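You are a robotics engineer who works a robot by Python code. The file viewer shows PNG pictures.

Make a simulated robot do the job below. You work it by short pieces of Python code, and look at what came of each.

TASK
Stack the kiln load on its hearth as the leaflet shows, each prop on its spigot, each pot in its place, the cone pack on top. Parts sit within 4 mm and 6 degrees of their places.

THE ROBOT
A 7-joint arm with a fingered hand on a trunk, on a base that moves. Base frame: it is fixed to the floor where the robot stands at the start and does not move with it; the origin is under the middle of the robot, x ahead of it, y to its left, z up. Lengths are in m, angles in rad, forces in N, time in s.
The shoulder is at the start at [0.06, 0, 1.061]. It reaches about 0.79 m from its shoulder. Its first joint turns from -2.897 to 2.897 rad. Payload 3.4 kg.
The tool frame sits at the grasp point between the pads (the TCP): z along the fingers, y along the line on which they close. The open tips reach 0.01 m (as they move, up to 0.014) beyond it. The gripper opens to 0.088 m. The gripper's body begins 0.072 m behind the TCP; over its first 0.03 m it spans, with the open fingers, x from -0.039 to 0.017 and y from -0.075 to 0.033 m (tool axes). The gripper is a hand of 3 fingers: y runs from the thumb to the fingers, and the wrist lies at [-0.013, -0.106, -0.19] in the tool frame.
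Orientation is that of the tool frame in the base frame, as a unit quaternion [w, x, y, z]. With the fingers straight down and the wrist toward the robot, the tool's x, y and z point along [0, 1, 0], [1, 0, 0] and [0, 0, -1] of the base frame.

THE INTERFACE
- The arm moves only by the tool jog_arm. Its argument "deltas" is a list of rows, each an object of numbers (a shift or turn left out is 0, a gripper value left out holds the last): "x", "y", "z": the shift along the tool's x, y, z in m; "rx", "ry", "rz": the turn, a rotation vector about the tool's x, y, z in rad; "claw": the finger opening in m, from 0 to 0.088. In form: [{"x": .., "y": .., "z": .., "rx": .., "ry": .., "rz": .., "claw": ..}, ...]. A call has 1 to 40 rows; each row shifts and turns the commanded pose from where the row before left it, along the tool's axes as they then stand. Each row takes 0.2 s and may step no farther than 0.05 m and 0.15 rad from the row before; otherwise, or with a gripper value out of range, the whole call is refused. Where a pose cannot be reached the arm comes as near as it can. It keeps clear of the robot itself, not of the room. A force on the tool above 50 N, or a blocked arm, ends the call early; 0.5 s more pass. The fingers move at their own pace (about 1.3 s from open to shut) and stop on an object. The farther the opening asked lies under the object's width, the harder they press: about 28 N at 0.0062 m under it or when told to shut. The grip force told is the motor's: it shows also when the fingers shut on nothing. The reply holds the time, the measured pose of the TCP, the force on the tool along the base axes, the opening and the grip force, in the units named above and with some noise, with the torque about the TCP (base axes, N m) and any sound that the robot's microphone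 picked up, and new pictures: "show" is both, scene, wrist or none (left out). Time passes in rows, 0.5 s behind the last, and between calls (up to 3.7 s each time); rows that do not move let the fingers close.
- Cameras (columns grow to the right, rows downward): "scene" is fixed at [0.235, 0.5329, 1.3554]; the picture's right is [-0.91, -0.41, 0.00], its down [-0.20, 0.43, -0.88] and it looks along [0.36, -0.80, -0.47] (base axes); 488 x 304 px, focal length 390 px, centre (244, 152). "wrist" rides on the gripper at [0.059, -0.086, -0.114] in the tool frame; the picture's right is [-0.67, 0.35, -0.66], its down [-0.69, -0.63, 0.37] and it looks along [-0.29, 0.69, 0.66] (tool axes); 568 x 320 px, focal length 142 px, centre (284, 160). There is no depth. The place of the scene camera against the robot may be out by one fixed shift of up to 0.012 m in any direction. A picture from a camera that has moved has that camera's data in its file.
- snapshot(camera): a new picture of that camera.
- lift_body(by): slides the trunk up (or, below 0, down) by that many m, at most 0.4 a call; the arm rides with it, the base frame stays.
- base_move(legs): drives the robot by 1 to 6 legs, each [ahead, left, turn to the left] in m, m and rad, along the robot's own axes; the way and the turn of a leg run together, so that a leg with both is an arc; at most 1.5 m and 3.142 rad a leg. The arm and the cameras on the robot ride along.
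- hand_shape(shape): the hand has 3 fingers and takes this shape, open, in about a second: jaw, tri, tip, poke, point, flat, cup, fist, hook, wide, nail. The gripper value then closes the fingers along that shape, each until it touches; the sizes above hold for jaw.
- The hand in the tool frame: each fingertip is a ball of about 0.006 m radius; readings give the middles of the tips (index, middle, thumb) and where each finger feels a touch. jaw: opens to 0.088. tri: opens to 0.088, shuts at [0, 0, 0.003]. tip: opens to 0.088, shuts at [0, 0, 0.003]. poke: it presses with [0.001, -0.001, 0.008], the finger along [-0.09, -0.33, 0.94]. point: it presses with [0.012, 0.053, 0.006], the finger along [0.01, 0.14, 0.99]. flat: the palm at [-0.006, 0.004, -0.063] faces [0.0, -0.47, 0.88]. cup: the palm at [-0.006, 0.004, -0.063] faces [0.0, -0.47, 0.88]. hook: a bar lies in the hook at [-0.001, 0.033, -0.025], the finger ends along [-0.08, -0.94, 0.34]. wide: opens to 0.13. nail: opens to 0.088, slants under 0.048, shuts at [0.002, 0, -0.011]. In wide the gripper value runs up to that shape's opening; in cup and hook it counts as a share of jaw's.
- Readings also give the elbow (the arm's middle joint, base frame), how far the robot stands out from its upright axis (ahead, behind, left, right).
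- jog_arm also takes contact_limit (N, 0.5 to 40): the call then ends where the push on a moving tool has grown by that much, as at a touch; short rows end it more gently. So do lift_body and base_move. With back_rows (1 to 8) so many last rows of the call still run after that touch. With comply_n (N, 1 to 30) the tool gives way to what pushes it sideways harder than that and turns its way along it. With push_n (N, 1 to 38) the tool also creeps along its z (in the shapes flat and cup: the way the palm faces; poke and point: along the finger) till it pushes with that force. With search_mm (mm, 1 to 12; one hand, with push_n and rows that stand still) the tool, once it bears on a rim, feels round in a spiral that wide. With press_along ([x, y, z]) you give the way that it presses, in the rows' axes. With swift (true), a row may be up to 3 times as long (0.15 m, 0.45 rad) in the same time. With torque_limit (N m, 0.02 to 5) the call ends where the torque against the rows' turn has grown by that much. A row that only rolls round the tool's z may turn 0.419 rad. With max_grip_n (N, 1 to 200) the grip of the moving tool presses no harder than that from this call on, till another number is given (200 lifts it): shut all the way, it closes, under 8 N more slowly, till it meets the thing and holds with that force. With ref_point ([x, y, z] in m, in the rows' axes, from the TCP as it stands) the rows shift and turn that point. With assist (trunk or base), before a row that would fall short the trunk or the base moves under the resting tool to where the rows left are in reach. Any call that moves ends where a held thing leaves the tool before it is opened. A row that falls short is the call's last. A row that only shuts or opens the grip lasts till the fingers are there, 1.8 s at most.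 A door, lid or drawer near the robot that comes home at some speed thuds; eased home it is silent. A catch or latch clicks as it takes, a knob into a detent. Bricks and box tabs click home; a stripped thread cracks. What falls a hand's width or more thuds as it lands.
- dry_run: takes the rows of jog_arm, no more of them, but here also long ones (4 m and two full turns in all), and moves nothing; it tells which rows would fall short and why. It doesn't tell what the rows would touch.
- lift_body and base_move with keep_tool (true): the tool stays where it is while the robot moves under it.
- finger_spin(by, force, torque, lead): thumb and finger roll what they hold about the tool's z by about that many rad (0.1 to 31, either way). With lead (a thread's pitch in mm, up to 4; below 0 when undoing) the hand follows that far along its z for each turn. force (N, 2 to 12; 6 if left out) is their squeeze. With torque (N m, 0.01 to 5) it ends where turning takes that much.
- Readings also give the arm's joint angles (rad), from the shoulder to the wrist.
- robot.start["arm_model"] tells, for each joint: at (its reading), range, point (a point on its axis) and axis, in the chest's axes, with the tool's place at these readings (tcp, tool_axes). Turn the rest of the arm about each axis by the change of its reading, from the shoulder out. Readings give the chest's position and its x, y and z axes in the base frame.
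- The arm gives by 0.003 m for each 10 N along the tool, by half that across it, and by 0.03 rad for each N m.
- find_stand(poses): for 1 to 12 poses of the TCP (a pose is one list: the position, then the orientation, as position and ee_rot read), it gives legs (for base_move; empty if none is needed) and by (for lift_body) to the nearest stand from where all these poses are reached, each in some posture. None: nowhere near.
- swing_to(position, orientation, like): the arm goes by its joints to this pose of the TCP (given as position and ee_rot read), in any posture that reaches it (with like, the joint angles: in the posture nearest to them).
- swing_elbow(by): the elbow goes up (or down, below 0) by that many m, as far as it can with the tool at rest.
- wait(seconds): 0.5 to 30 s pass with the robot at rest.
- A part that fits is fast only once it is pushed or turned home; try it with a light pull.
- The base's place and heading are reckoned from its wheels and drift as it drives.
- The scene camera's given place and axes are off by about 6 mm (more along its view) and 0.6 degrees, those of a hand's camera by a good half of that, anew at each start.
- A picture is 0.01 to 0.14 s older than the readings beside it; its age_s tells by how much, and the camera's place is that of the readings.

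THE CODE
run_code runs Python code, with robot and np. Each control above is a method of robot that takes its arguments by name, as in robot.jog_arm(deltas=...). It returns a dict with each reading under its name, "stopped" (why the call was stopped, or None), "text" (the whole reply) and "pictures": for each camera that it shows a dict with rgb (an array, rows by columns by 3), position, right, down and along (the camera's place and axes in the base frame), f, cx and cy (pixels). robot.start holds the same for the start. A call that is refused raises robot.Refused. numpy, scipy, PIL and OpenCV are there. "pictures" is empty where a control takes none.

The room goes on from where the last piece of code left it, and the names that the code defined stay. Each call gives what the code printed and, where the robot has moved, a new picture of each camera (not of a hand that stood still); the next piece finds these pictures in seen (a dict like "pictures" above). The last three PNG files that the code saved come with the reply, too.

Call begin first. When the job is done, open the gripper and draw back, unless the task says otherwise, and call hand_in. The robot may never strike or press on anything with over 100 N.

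Request:
begin()

```text
The code runs in /workdir/runs/start0.
t: 0.0
position: [0.2637, -0.4018, 1.167]
ee_rot: [0.0, 0.707, 0.707, 0.0]
wrist_force: [0.8, -0.7, 0.3]
wrist_torque: [0.01, -0.04, 0.02]
gripper_width: 0.0874
grasp_force: 0.1
shape: jaw
fingertips: [[0.005, 0.0487, 0.0014], [-0.0087, 0.0504, 0.0031], [0.0009, -0.0495, 0.0014]]
joint angles: [1.67, 0.367, 0.478, 1.147, 0.443, 1.449, -1.244]
elbow: [0.0663, -0.1228, 1.2924]
trunk travel left (down, up): [-0.534, 0.056]
robot x, y, heading: [-0.0046, 0.0015, -0.001]
stands out: [0.328, 0.245, 0.237, 0.458]
chest position: [-0.0013, -0.0005, 1.0607]
chest axes: [[1.0, 0.0, 0.0008], [0.0, 1.0, 0.0002], [-0.0008, -0.0002, 1.0]]
at 0 s; pictures: scene, wrist
```

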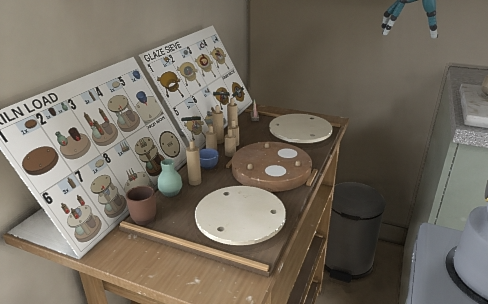

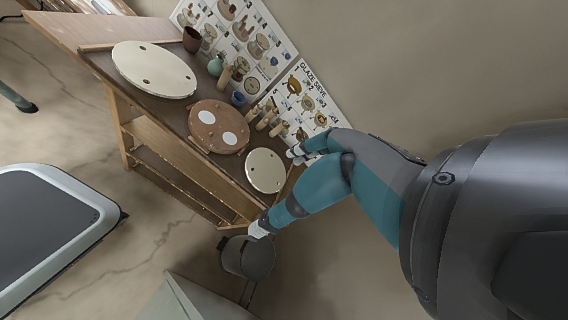

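```python
from PIL import Image
import cv2
s=robot.start
print(s.keys())
for k,v in s['pictures'].items():
    print(k,{a:b for a,b in v.items() if a!='rgb'})
print(s['arm_model'])
def up(img,box=None,k=4,name='a.png'):
    im=Image.fromarray(np.asarray(img).astype(np.uint8))
    if box: im=im.crop(box)
    im=im.resize((int(im.width*k),int(im.height*k)),Image.LANCZOS); im.save(name)
up(s['pictures']['scene']['rgb'],(0,20,360,290),4,'a.png')
up(s['pictures']['scene']['rgb'],(0,50,200,270),6,'b.png')
up(s['pictures']['wrist']['rgb'],(80,0,360,220),5,'c.png')
```

```text
dict_keys(['stopped', 'text', 't', 'position', 'ee_rot', 'wrist_force', 'wrist_torque', 'gripper_width', 'grasp_force', 'shape', 'fingertips', 'joint angles', 'elbow', 'trunk travel left (down, up)', 'robot x, y, heading', 'stands out', 'chest position', 'chest axes', 'pictures', 'arm_model'])
scene {'position': array([0.235 , 0.5329, 1.3554]), 'right': array([-0.9109, -0.4127,  0.    ]), 'down': array([-0.1951,  0.4306, -0.8812]), 'along': array([ 0.3637, -0.8027, -0.4727]), 'f': 390.4, 'cx': 244.0, 'cy': 152.0, 'age_s': 0.079}
wrist {'position': array([ 0.1781, -0.3424,  1.2817]), 'right': array([ 0.3484, -0.6693,  0.6563]), 'down': array([-0.6286, -0.6862, -0.3661]), 'along': array([ 0.6953, -0.285 , -0.6598]), 'f': 142.2, 'cx': 284.0, 'cy': 160.0, 'age_s': 0.025}
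{'at': [1.67045, 0.366, 0.47787, 1.1472, 0.44331, 1.44862, -1.24459], 'range': [[-2.86234, 2.86234], [-1.46608, 2.05949], [-2.56563, 2.56563], [0.03491, 2.56563], [-2.86234, 2.86234], [-2.00713, 2.00713], [-3.00197, 3.00197]], 'point': [[0.0607, 0.0002, -0.1532], [0.0608, 0.0002, 0.0003], [0.0581, -0.0276, 0.0733], [0.0646, -0.1223, 0.2326], [0.0907, -0.2146, 0.2756], [0.1599, -0.4132, 0.2954], [0.202, -0.4132, 0.2395]], 'axis': [[-0.0008, -0.0002, -1.0], [0.995, -0.0994, -0.0007], [-0.0349, -0.3559, 0.9339], [0.9264, 0.3391, 0.1638], [0.3275, -0.9402, 0.094], [0.7571, 0.3207, 0.5692], [0.6009, -0.0002, -0.7993]], 'slides': [False, False, False, False, False, False, False], 'tcp': [0.2656, -0.4006, 0.1055], 'tool_axes': [[0.0, 1.0, -0.0002], [1.0, 0.0, -0.0011], [-0.0011, -0.0002, -1.0]]}
at 0 s; pictures: a.png, b.png, c.png
```

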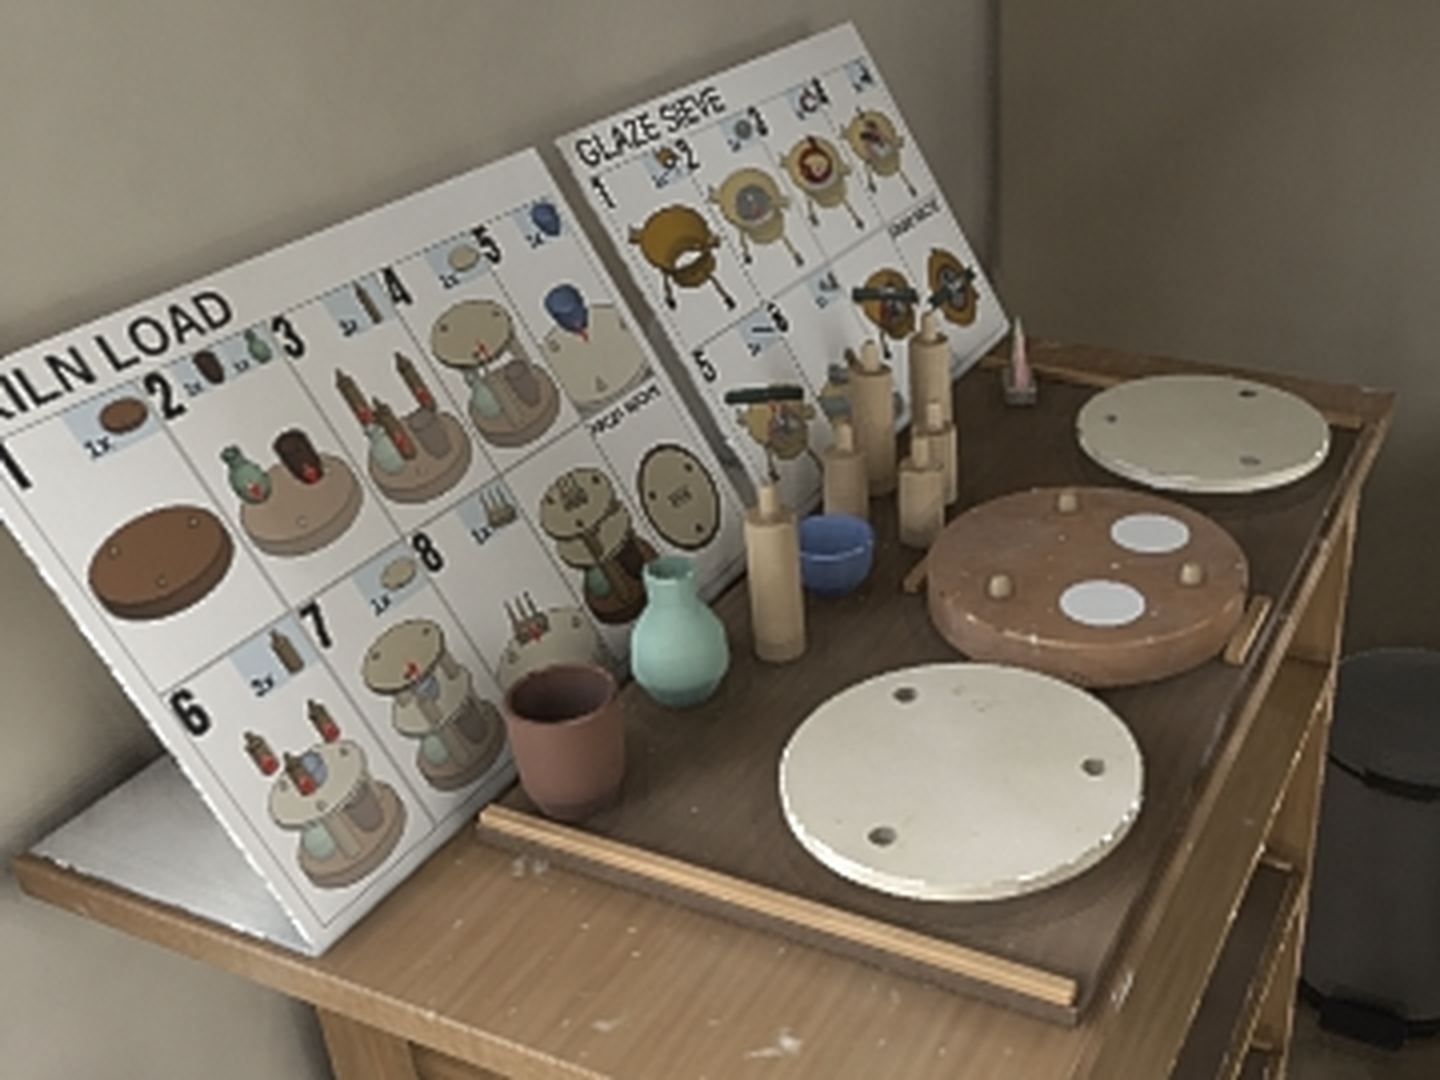

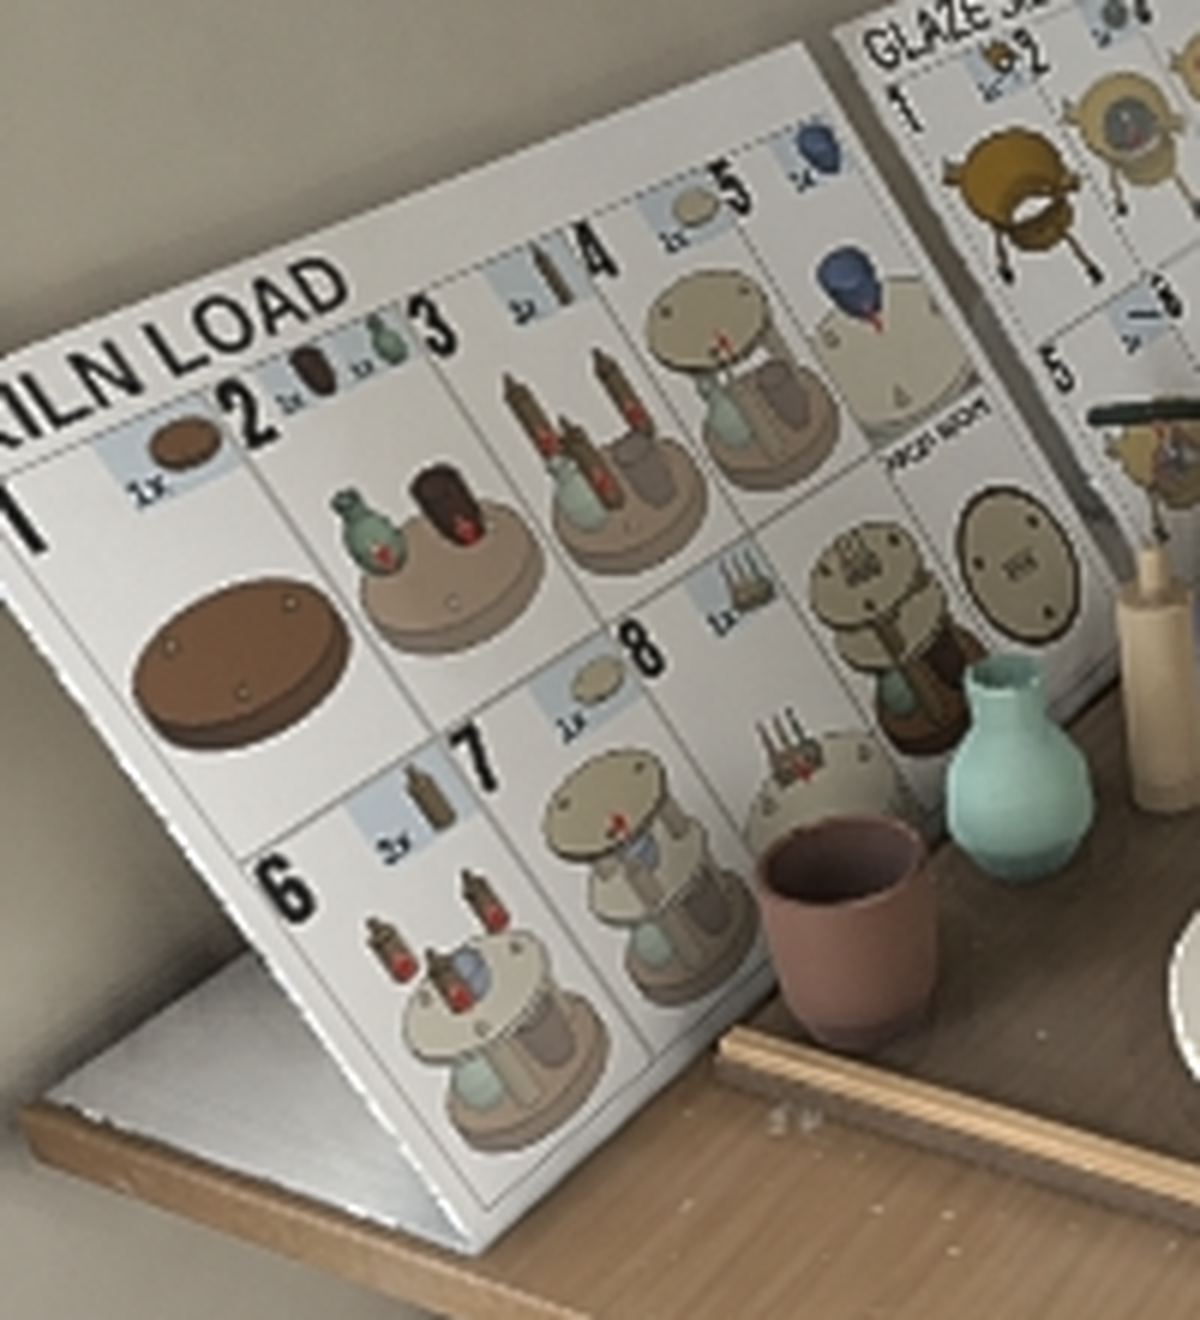

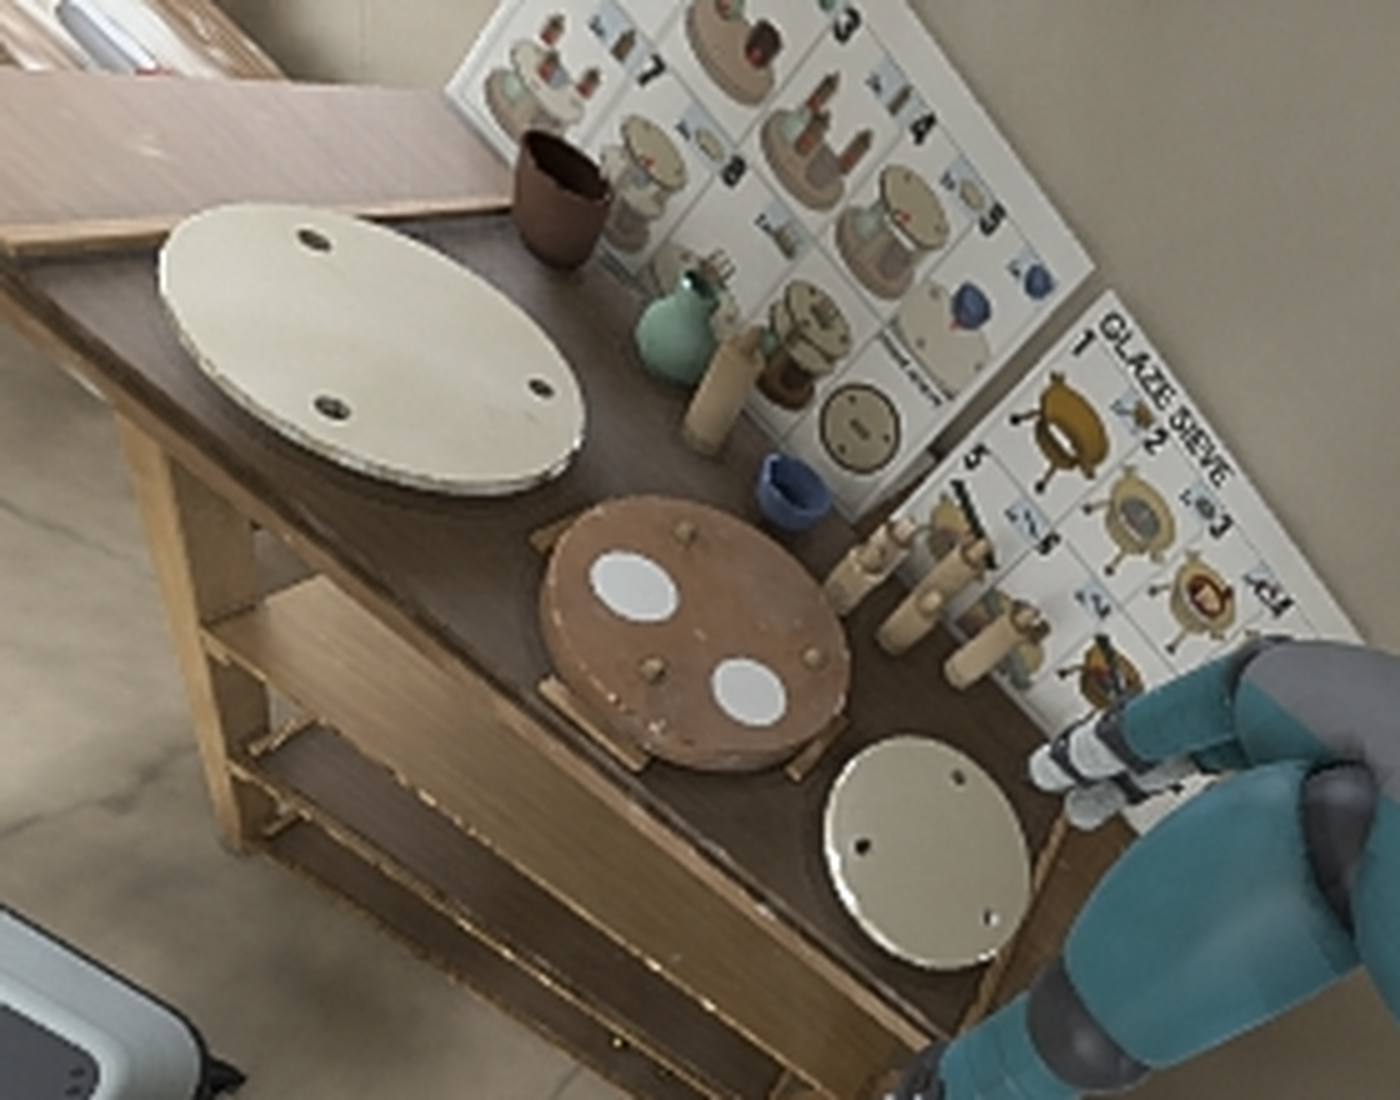

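```python
from scipy.spatial.transform import Rotation as Rot
np.set_printoptions(precision=4,suppress=True,linewidth=150)
def ray(c,u,v):
    d=np.array(c['along'])+(u-c['cx'])/c['f']*np.array(c['right'])+(v-c['cy'])/c['f']*np.array(c['down'])
    return np.array(c['position']),d/np.linalg.norm(d)
def tri(*obs):
    A=np.zeros((3,3));b=np.zeros(3);rs=[]
    for c,u,v in obs:
        o,d=ray(c,u,v);M=np.eye(3)-np.outer(d,d);A+=M;b+=M@o;rs.append((o,M))
    p=np.linalg.solve(A,b)
    return p,[round(float(np.linalg.norm(M@(p-o))),4) for o,M in rs]
def onz(c,u,v,z):
    o,d=ray(c,u,v);return o+d*(z-o[2])/d[2]
def proj(c,p):
    q=np.asarray(p)-np.array(c['position']);z=q@np.array(c['along'])
    return np.stack([c['cx']+c['f']*(q@np.array(c['right']))/z,c['cy']+c['f']*(q@np.array(c['down']))/z],-1)
S0=s['pictures']['scene'];W0=s['pictures']['wrist']
def T(n,a,b):
    print(n,*tri((S0,a[0]/4,20+a[1]/4),(W0,80+b[0]/5,b[1]/5)))
T('shelfA h1',(881,835),(314,239))
T('shelfA h2',(904,694),(541,387))
T('shelfA h3',(1093,766),(332,407))
T('sp1',(1000,583),(686,530))
T('sp2',(1068,499),(814,655))
T('sp3',(1191,571),(653,669))
T('disc1',(1102,603),(633,585))
T('disc2',(1150,533),(749,692))
T('shB1',(1110,418),(958,777))
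T('shB2',(1247,393),(989,917))
T('shB3',(1249,461),(863,846))
T('mug',(562,692),(566,167))
T('vase',(670,570),(703,283))
T('bowl',(830,535),(795,482))
T('leaf BL',(318,953),(446,92))
T('leaf TR',(538,148),(1096,268))
```

```text
shelfA h1 [0.5143 0.022  0.8779] [0.0019, 0.0019]
shelfA h2 [ 0.5559 -0.0857  0.8787] [0.0026, 0.0026]
shelfA h3 [ 0.441  -0.0683  0.8789] [0.0024, 0.0024]
sp1 [ 0.5506 -0.2034  0.8857] [0.0034, 0.0034]
sp2 [ 0.5515 -0.3178  0.8874] [0.0043, 0.0043]
sp3 [ 0.4506 -0.263   0.8865] [0.0038, 0.0038]
disc1 [ 0.4901 -0.2152  0.8807] [0.0033, 0.0033]
disc2 [ 0.4915 -0.3077  0.8811] [0.0039, 0.0039]
shB1 [ 0.5736 -0.4598  0.8821] [0.0052, 0.0052]
shB2 [ 0.4923 -0.5408  0.8841] [0.0063, 0.0063]
shB3 [ 0.4611 -0.4306  0.8836] [0.0044, 0.0044]
mug [0.6886 0.0284 0.913 ] [0.0029, 0.0029]
vase [ 0.6954 -0.0772  0.9276] [0.0016, 0.0016]
bowl [ 0.6698 -0.2108  0.8872] [0.0039, 0.0039]
leaf BL [0.7378 0.1622 0.8386] [0.0007, 0.0007]
leaf TR [ 0.8932 -0.2495  1.0971] [0.0031, 0.0031]
at 0 s; pictures: none, as the robot has not moved
```

```python
import json,pickle
last=dict(s)
def q2R(q): return Rot.from_quat([q[1],q[2],q[3],q[0]]).as_matrix()
def R2q(R):
    q=Rot.from_matrix(R).as_quat();return [float(q[3]),float(q[0]),float(q[1]),float(q[2])]
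def pose(): return np.array(last['position'],float),q2R(last['ee_rot'])
def upd(r):
    global last
    last={**last,**r};return r
def brief(r=None):
    r=r or last
    print('t',r['t'],'p',np.array(r['position']),'F',r['wrist_force'],'T',r['wrist_torque'],'w',r['gripper_width'],'gf',r['grasp_force'],'stop',r['stopped'])
def mkrows(p0,R0,p1,R1,step=0.03,rstep=0.1,claw=None):
    rv=Rot.from_matrix(R0.T@R1).as_rotvec()
    n=max(1,int(np.ceil(np.linalg.norm(p1-p0)/step)),int(np.ceil(np.linalg.norm(rv)/rstep)))
    rows=[];R=R0
    for i in range(n):
        d=R.T@(p1-p0)/n;r=rv/n
        row=dict(x=float(d[0]),y=float(d[1]),z=float(d[2]),rx=float(r[0]),ry=float(r[1]),rz=float(r[2]))
        if claw is not None: row['claw']=float(claw)
        rows.append(row);R=R@Rot.from_rotvec(r).as_matrix()
    return rows
def move(p1=None,R1=None,step=0.03,rstep=0.1,claw=None,show=None,check=True,quiet=False,**kw):
    p0,R0=pose()
    p1=p0 if p1 is None else np.array(p1,float);R1=R0 if R1 is None else R1
    rows=mkrows(p0,R0,p1,R1,step,rstep,claw)
    while rows:
        ch=rows[:40];rows=rows[40:]
        a=dict(deltas=ch,**kw)
        if show and not rows: a['show']=show
        r=upd(robot.jog_arm(**a))
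        if r['stopped']: break
    if not quiet: brief(r)
    p,R=pose()
    e=np.linalg.norm(p-p1);er=np.linalg.norm(Rot.from_matrix(R.T@R1).as_rotvec())
    if (e>0.003 or er>0.03) and not quiet: print('  off target by',p-p1,round(er,3))
    return r
def dry(p1,R1,p0=None):
    a,R0=pose()
    rows=mkrows(a,R0,np.array(p1,float),R1,0.05,0.15)
    return robot.dry_run(deltas=rows[:40])['text']
def Rz(a): return Rot.from_euler('z',a,degrees=True).as_matrix()
def Ry(a): return Rot.from_euler('y',a,degrees=True).as_matrix()
def Rx(a): return Rot.from_euler('x',a,degrees=True).as_matrix()
RD=np.array([[0,1,0],[1,0,0],[0,0,-1.]])
pics={}
def snap(name,cam='wrist'):
    r=robot.snapshot(camera=cam)
    c=r['pictures'][cam];c=dict(c);c['tp']=np.array(last['position']);c['tR']=q2R(last['ee_rot']);pics[name]=c;return c
print(dry([0.45,-0.25,1.12],RD))
r=move([0.45,-0.25,1.12],RD)
print(r['text'])
r=robot.snapshot(camera='wrist');print(r.keys(),r['text'])
```

```text
every row is in reach
fingertips at the last pose, as now bent (base frame): [[0.5, -0.244, 1.118], [0.501, -0.258, 1.117], [0.401, -0.249, 1.119]]
t 2.5 p [ 0.4487 -0.2505  1.119 ] F [0.8, 0.1, 0.0] T [0.02, 0.01, 0.02] w 0.0875 gf 0.0 stop None
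t: 2.5
position: [0.4487, -0.2505, 1.119]
ee_rot: [0.0, 0.707, 0.707, 0.0]
wrist_force: [0.8, 0.1, 0.0]
wrist_torque: [0.02, 0.01, 0.02]
gripper_width: 0.0875
grasp_force: 0.0
shape: jaw
fingertips: [[0.005, 0.0487, 0.0014], [-0.0087, 0.0504, 0.0031], [0.0009, -0.0495, 0.0014]]
joint angles: [1.286, 0.183, 0.618, 1.539, 0.36, 0.97, -0.834]
elbow: [0.0983, -0.0671, 1.3121]
joints allow a turn about the tool's z of: [2.443, -1.222]
trunk travel left (down, up): [-0.534, 0.056]
robot x, y, heading: [-0.0046, 0.0015, -0.001]
stands out: [0.513, 0.245, 0.237, 0.314]
chest position: [-0.001, -0.0002, 1.0607]
chest axes: [[1.0, 0.0, 0.0005], [0.0, 1.0, -0.0001], [-0.0005, 0.0001, 1.0]]
dict_keys(['stopped', 'text', 'taken', 'pictures']) taken
at 2 s; pictures: scene, wrist
```

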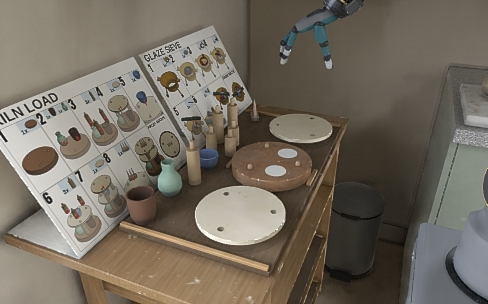

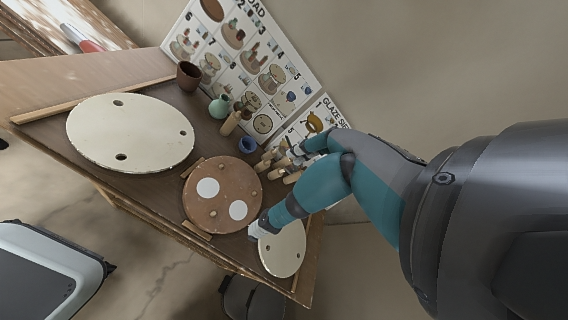

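```python
snap('o1')
move([0.60,-0.2,1.10],RD);snap('o2')
move([0.72,-0.12,1.03],RD);snap('l1')
def rect(c,o,ex,ey,w,h,res):
    u,v=np.meshgrid(np.arange(int(w/res))*res,np.arange(int(h/res))*res)
    P=np.array(o)+u[...,None]*np.array(ex)+v[...,None]*np.array(ey)
    m=proj(c,P).astype(np.float32)-0.5
    z=(P-np.array(c['position']))@np.array(c['along']);m[z<0.01]=-100
    return cv2.remap(np.asarray(c['rgb']).astype(np.uint8),m[...,0],m[...,1],cv2.INTER_CUBIC)
ey=np.array([-0.1554,0,-0.2585]);ey/=np.linalg.norm(ey)
Image.fromarray(rect(pics['l1'],[0.8932,0.18,1.0971],[0,-1,0],ey,0.45,0.32,0.0003)).save('a.png')
up(pics['l1']['rgb'],None,3,'b.png')
```

```text
t 4.2 p [ 0.6009 -0.1996  1.1004] F [0.8, 0.6, 0.4] T [0.02, -0.01, -0.03] w 0.0875 gf 0.2 stop None
t 5.9 p [ 0.6961 -0.1349  1.0435] F [0.3, -0.2, -0.2] T [0.02, 0.03, 0.0] w 0.0875 gf 0.0 stop None
  off target by [-0.0239 -0.0149  0.0135] 0.0
at 6 s; pictures: scene, wrist, a.png, b.png
```

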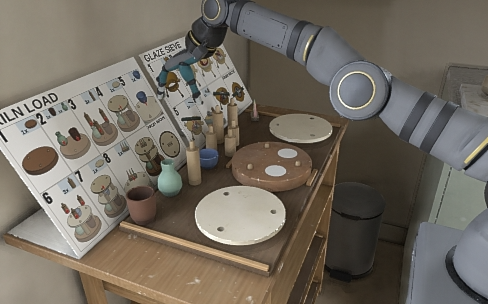

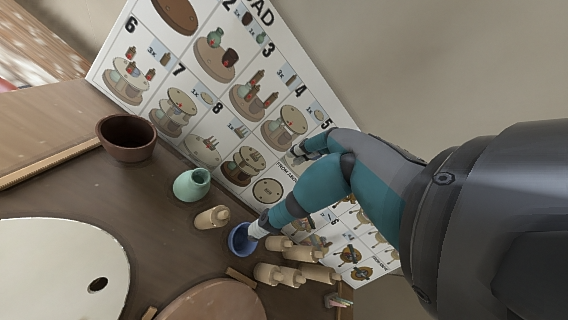

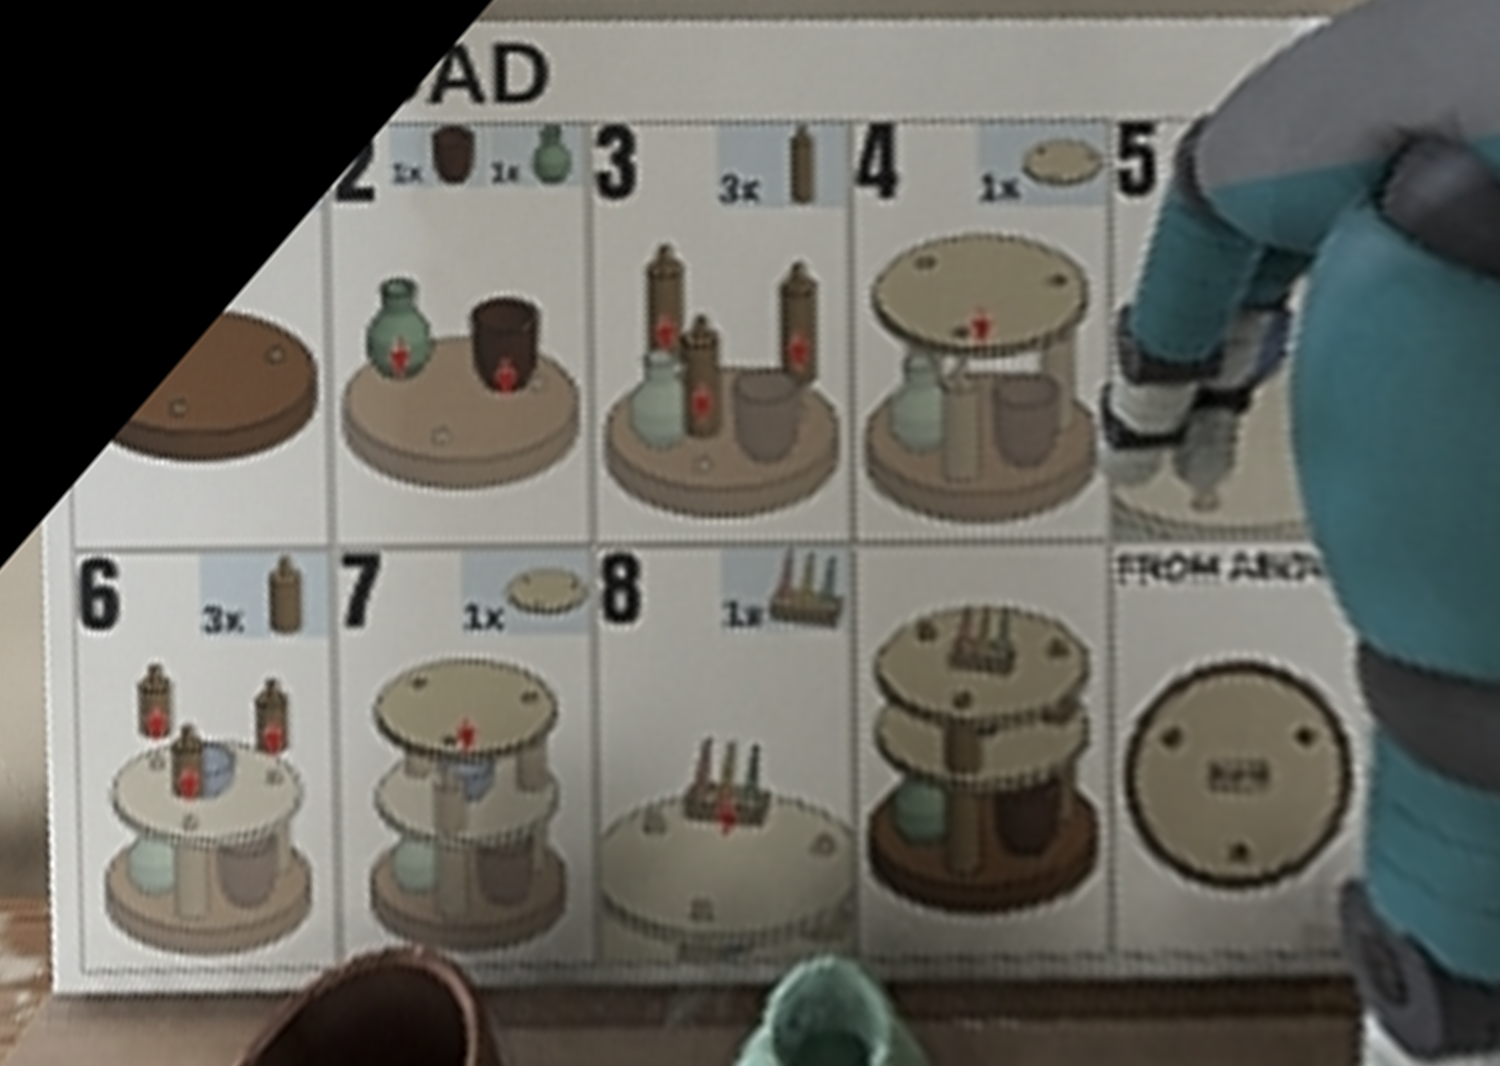

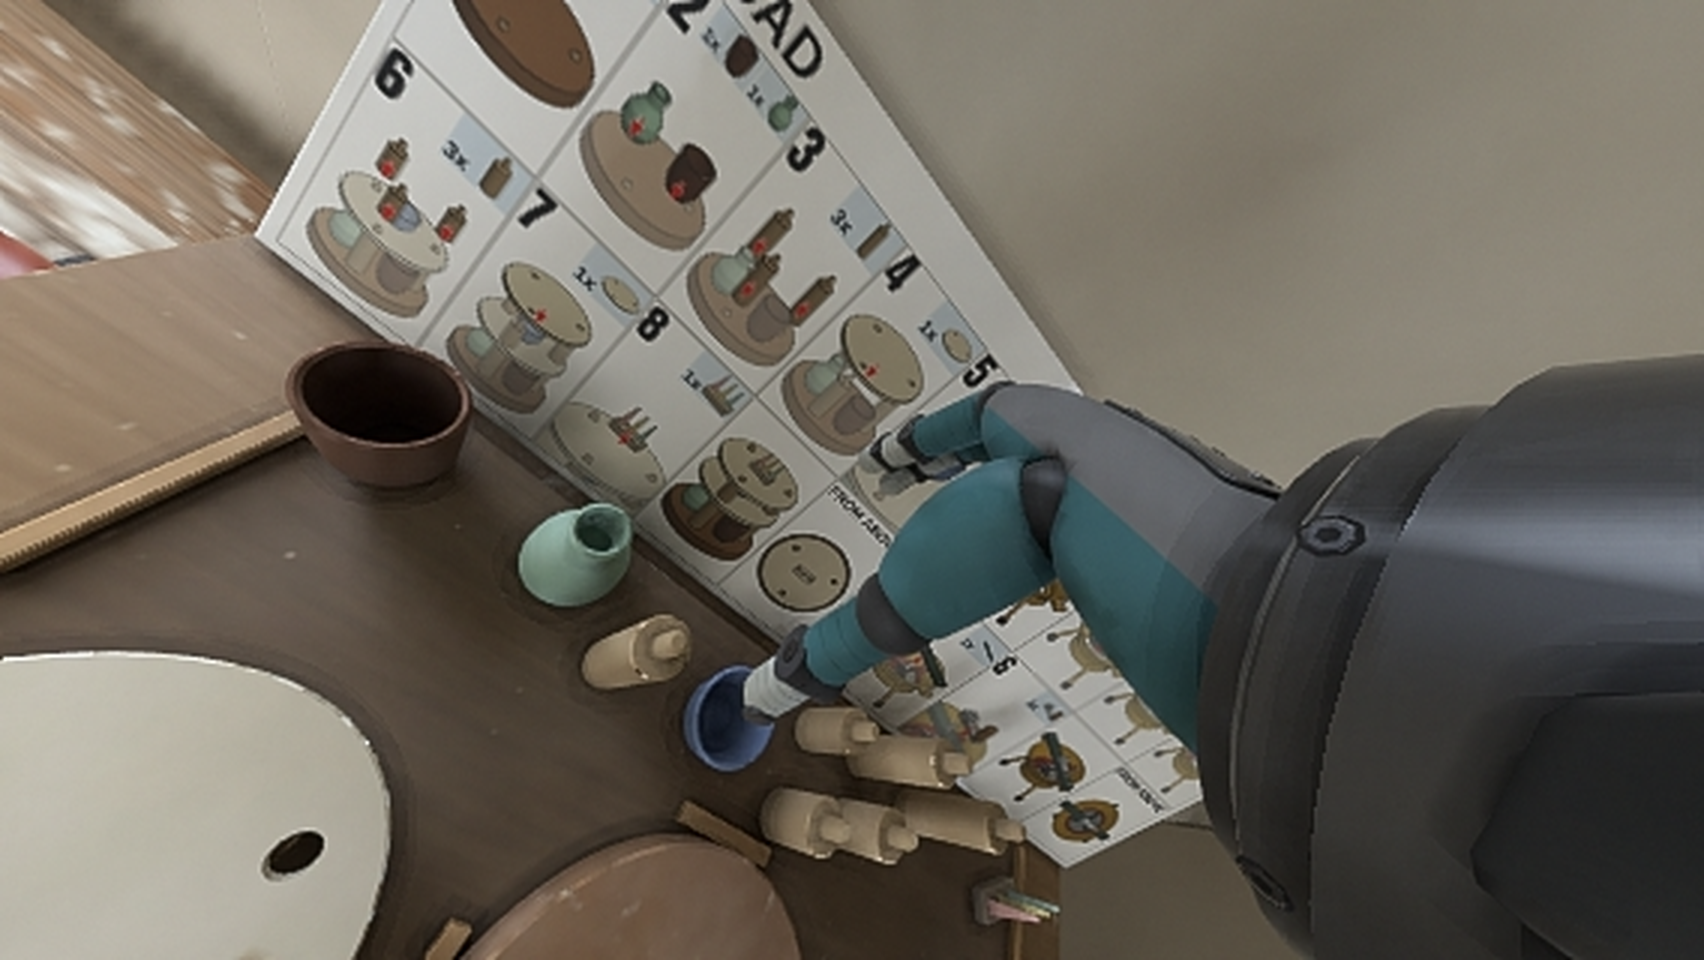

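```python
print(last['text'])
r=upd(robot.wait(seconds=0.5));brief()
print(dry([0.72,-0.22,1.03],RD))
```

```text
t: 5.9
position: [0.6961, -0.1349, 1.0435]
ee_rot: [0.0, 0.707, 0.707, 0.0]
wrist_force: [0.3, -0.2, -0.2]
wrist_torque: [0.02, 0.03, 0.0]
gripper_width: 0.0875
grasp_force: 0.0
shape: jaw
fingertips: [[0.005, 0.0487, 0.0014], [-0.0087, 0.0504, 0.0031], [0.0009, -0.0495, 0.0014]]
joint angles: [0.318, 1.164, 0.384, 0.211, -0.202, 1.152, -0.255]
elbow: [0.3003, -0.0641, 1.1382]
out of reach, approached as far as the arm can: row 5 (row 5: the arm is stretched; short by 0.007 m and 0.0 rad)
joints allow a turn about the tool's z of: [0.0, 0.0]
trunk travel left (down, up): [-0.534, 0.056]
robot x, y, heading: [-0.0046, 0.0015, -0.001]
stands out: [0.759, 0.245, 0.237, 0.237]
chest position: [0.0005, 0.0006, 1.0624]
chest axes: [[1.0, 0.0, -0.0002], [0.0, 1.0, -0.0002], [0.0002, 0.0002, 1.0]]
t 6.4 p [ 0.6962 -0.1349  1.0437] F [1.1, 0.5, 0.2] T [0.03, 0.02, 0.05] w 0.0875 gf 0.0 stop None
would fall short: row 1, 2 (row 1: the arm is stretched; short by 0.042 m and 0.0 rad; no clear posture reaches the last pose from here; it does with the base 0.1 m ahead and 0.0 to the left; it does with the tool turned by [0.0, -0.524, 0.0] rad about the base axes; with assist the robot looks for a place from which the rows are in reach)
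fingertips at the last pose, as now bent (base frame): [[0.768, -0.215, 1.029], [0.769, -0.229, 1.028], [0.669, -0.22, 1.03]]
at 6 s; pictures: scene, wrist
```

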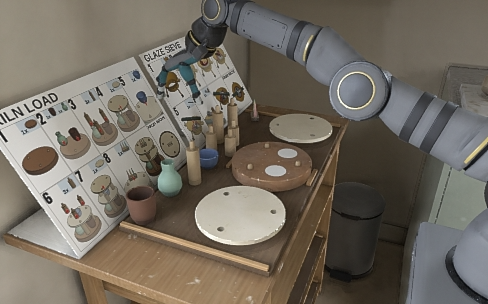

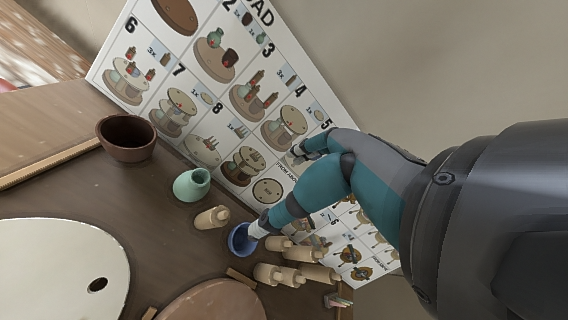

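```python
move([0.45,-0.15,1.12],RD)
print('bin',tri((S0,356,198),(W0,247,258)))
for n,(u,v) in dict(binfoot=(345,278),cab1=(405,245),cab2=(398,285),tabfoot=(322,285)).items(): print(n,onz(S0,u,v,0))
for n,(u,v) in dict(cab_c=(167,271),cab_d=(120,319),cab_e=(240,319)).items(): print(n,onz(W0,u,v,0),onz(W0,u,v,0.85))
for n,(u,v) in dict(leg1=(128,169),leg2=(268,245),base1=(120,210),base2=(75,178),base3=(20,165),base4=(0,318)).items(): print(n,onz(W0,u,v,0),onz(W0,u,v,0.25))
print('tray corner',tri((S0,269,275),(W0,81,51)))
print('table corner',tri((S0,349,118),(pics['o1'],309,308)))
c=snap('o3')
up(c['rgb'],None,3,'b.png')
Image.fromarray(rect(pics['o1'],[0.85,0.25,0.85],[0,-1,0],[-1,0,0],1.0,0.6,0.0007)).save('a.png')
```

```text
t 9.1 p [ 0.4475 -0.1498  1.1214] F [0.6, 0.5, 0.1] T [0.02, -0.02, 0.02] w 0.0875 gf 0.2 stop None
bin (array([ 0.3296, -0.7749,  0.4846]), [0.025, 0.025])
binfoot [ 0.3515 -0.8465  0.    ]
cab1 [ 0.119  -1.1952  0.    ]
cab2 [ 0.1261 -0.903   0.    ]
tabfoot [ 0.4371 -0.7621  0.    ]
cab_c [ 0.1073 -0.5753  0.    ] [ 0.1543 -0.4208  0.85  ]
cab_d [-0.1092 -0.5392  0.    ] [ 0.0813 -0.4087  0.85  ]
cab_e [ 0.0619 -1.1939  0.    ] [ 0.139  -0.6292  0.85  ]
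leg1 [0.4278 0.0283 0.    ] [ 0.3791 -0.044   0.25  ]
leg2 [ 0.5554 -1.1765  0.    ] [ 0.4818 -1.0138  0.25  ]
base1 [ 0.2382 -0.1387  0.    ] [ 0.2265 -0.1784  0.25  ]
base2 [0.2576 0.127  0.    ] [0.2421 0.0354 0.25  ]
base3 [0.196  0.2902 0.    ] [0.1925 0.1668 0.25  ]
base4 [-0.1987 -0.1864  0.    ] [-0.1252 -0.2169  0.25  ]
tray corner (array([0.4037, 0.0573, 0.8416]), [0.0016, 0.0016])
table corner (array([ 0.4021, -0.6265,  0.8724]), [0.0017, 0.0017])
at 9 s; pictures: scene, wrist, b.png, a.png
```

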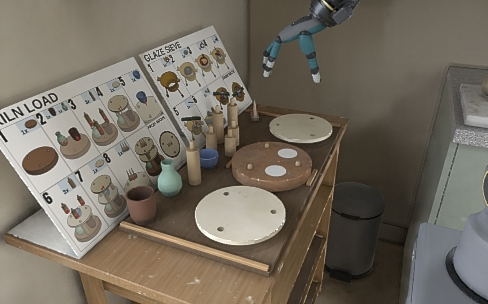

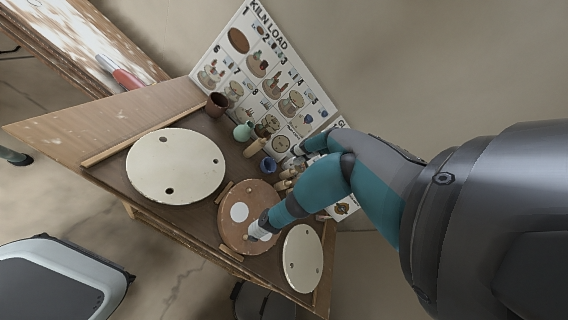

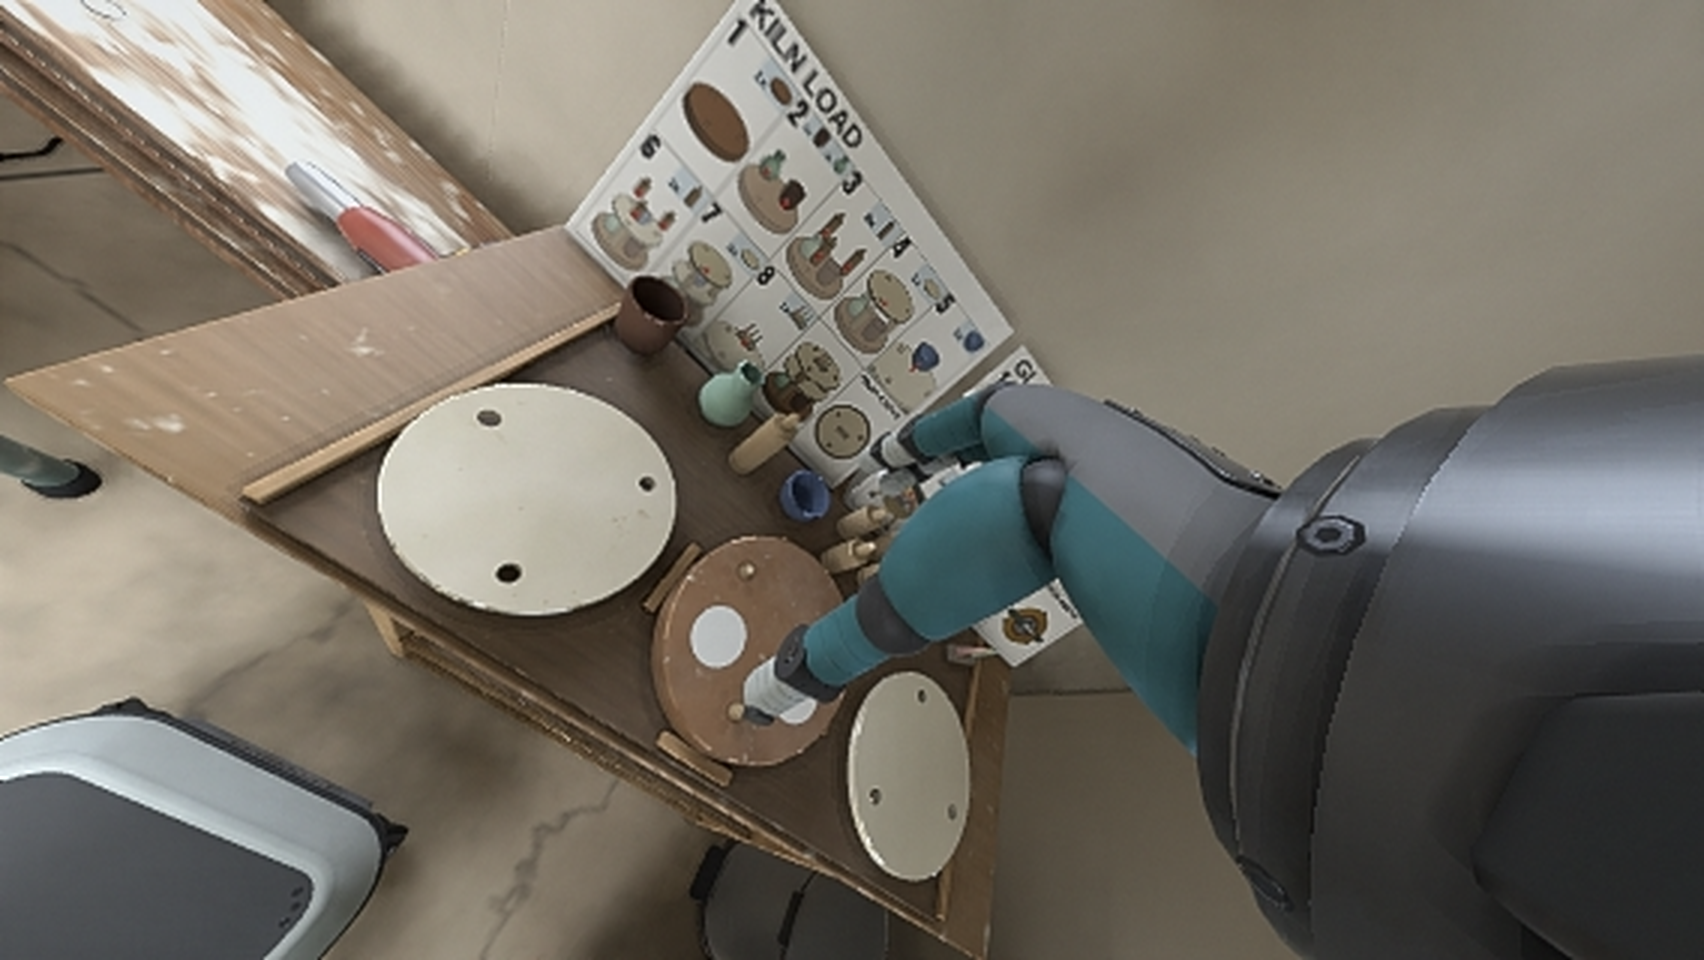

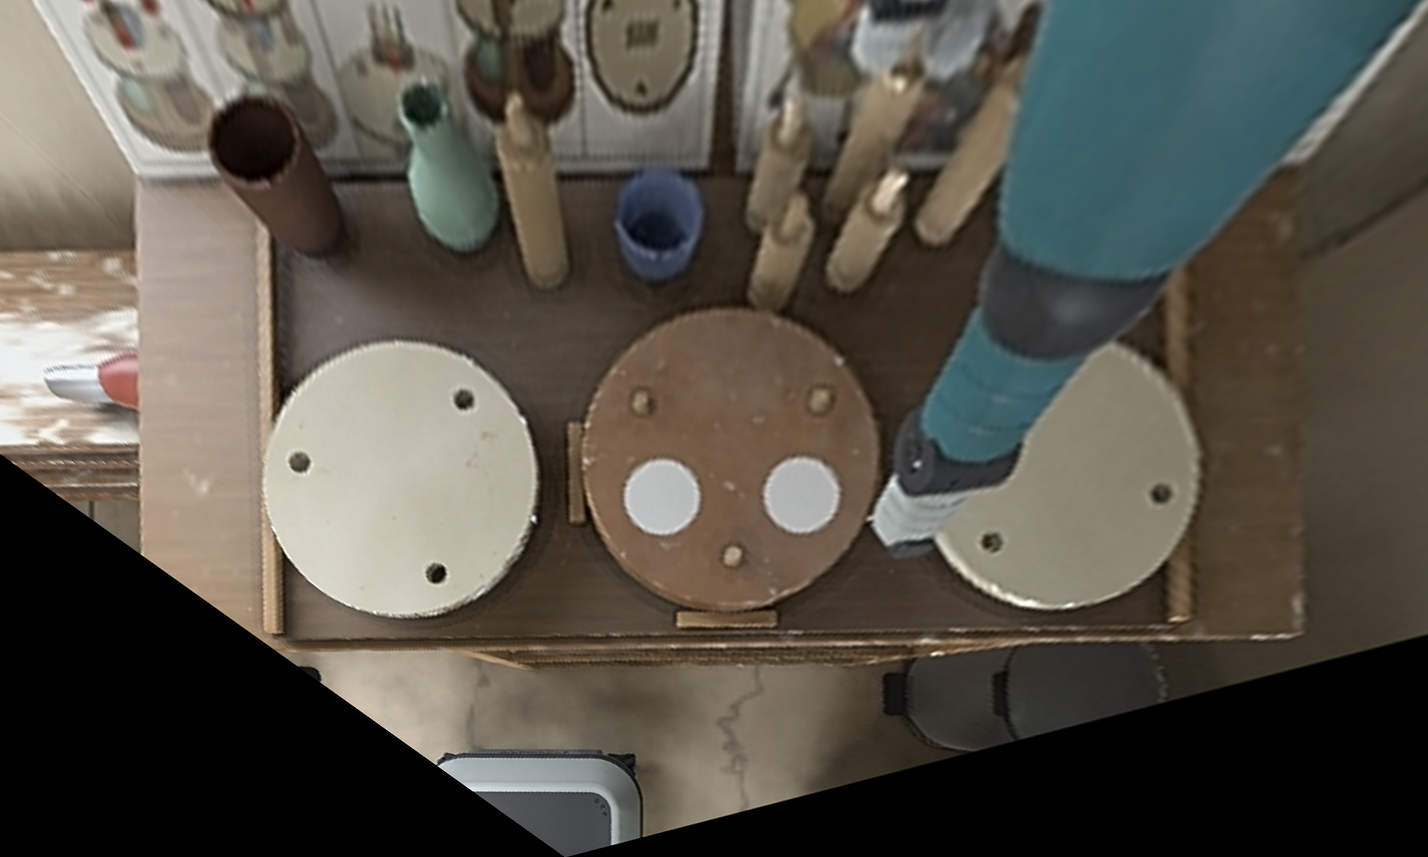

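```python
r=upd(robot.base_move(legs=[[0.04,-0.2,0]]));print(r['text'])
print({a:b for a,b in r['pictures']['scene'].items() if a!='rgb'})
```

```text
t: 11.0
position: [0.4877, -0.3487, 1.1212]
ee_rot: [0.001, 0.708, 0.706, 0.001]
wrist_force: [-0.6, -0.3, 0.0]
wrist_torque: [0.0, 0.01, -0.01]
gripper_width: 0.0875
grasp_force: 0.3
shape: jaw
fingertips: [[0.005, 0.0487, 0.0014], [-0.0087, 0.0504, 0.0031], [0.0009, -0.0495, 0.0014]]
joint angles: [1.112, -0.094, 0.553, 1.803, 0.478, 0.897, -0.749]
elbow: [0.1186, -0.1938, 1.3237]
trunk travel left (down, up): [-0.535, 0.055]
robot x, y, heading: [0.0422, -0.1987, -0.0]
stands out: [0.512, 0.257, 0.263, 0.262]
chest position: [0.0398, -0.1969, 1.0621]
chest axes: [[1.0, -0.0021, 0.0005], [0.0021, 1.0, -0.0002], [-0.0005, 0.0002, 1.0]]
{'position': array([0.235 , 0.5329, 1.3554]), 'right': array([-0.9109, -0.4127,  0.    ]), 'down': array([-0.1951,  0.4306, -0.8812]), 'along': array([ 0.3637, -0.8027, -0.4727]), 'f': 390.4, 'cx': 244.0, 'cy': 152.0, 'age_s': 0.091}
at 11 s; pictures: scene, wrist
```

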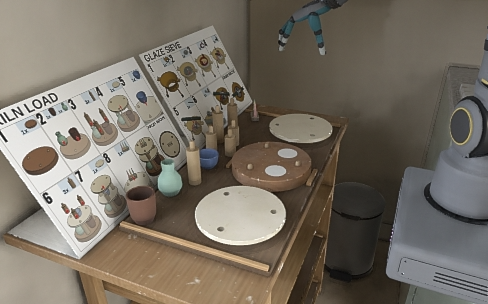

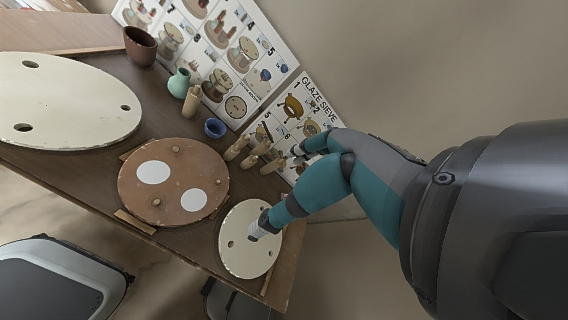

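```python
def short():
    return [l for l in last['text'].split('\n') if any(k in l for k in ('reach','short','stopp','sound','touch','heard','force on','slid','left the'))]
snap('p0')
move([0.62,-0.27,1.09],RD);snap('p1')
R=Ry(-15)@RD
print(dry([0.755,-0.27,1.035],R))
move([0.755,-0.27,1.035],R);print(short());snap('l2')
Image.fromarray(rect(pics['l2'],[0.8932,0.02,1.0971],[0,-1,0],ey,0.29,0.32,0.00025)).save('a.png')
```

```text
t 13.0 p [ 0.6205 -0.268   1.0889] F [-0.4, -0.4, -0.1] T [0.0, -0.05, 0.01] w 0.0875 gf 0.1 stop None
every row is in reach
fingertips at the last pose, as now bent (base frame): [[0.803, -0.266, 1.047], [0.804, -0.28, 1.046], [0.707, -0.271, 1.022]]
t 15.3 p [ 0.7557 -0.2707  1.0358] F [-0.5, -0.5, 0.1] T [0.02, 0.01, -0.01] w 0.0878 gf 0.1 stop None
[]
at 15 s; pictures: scene, wrist, a.png
```

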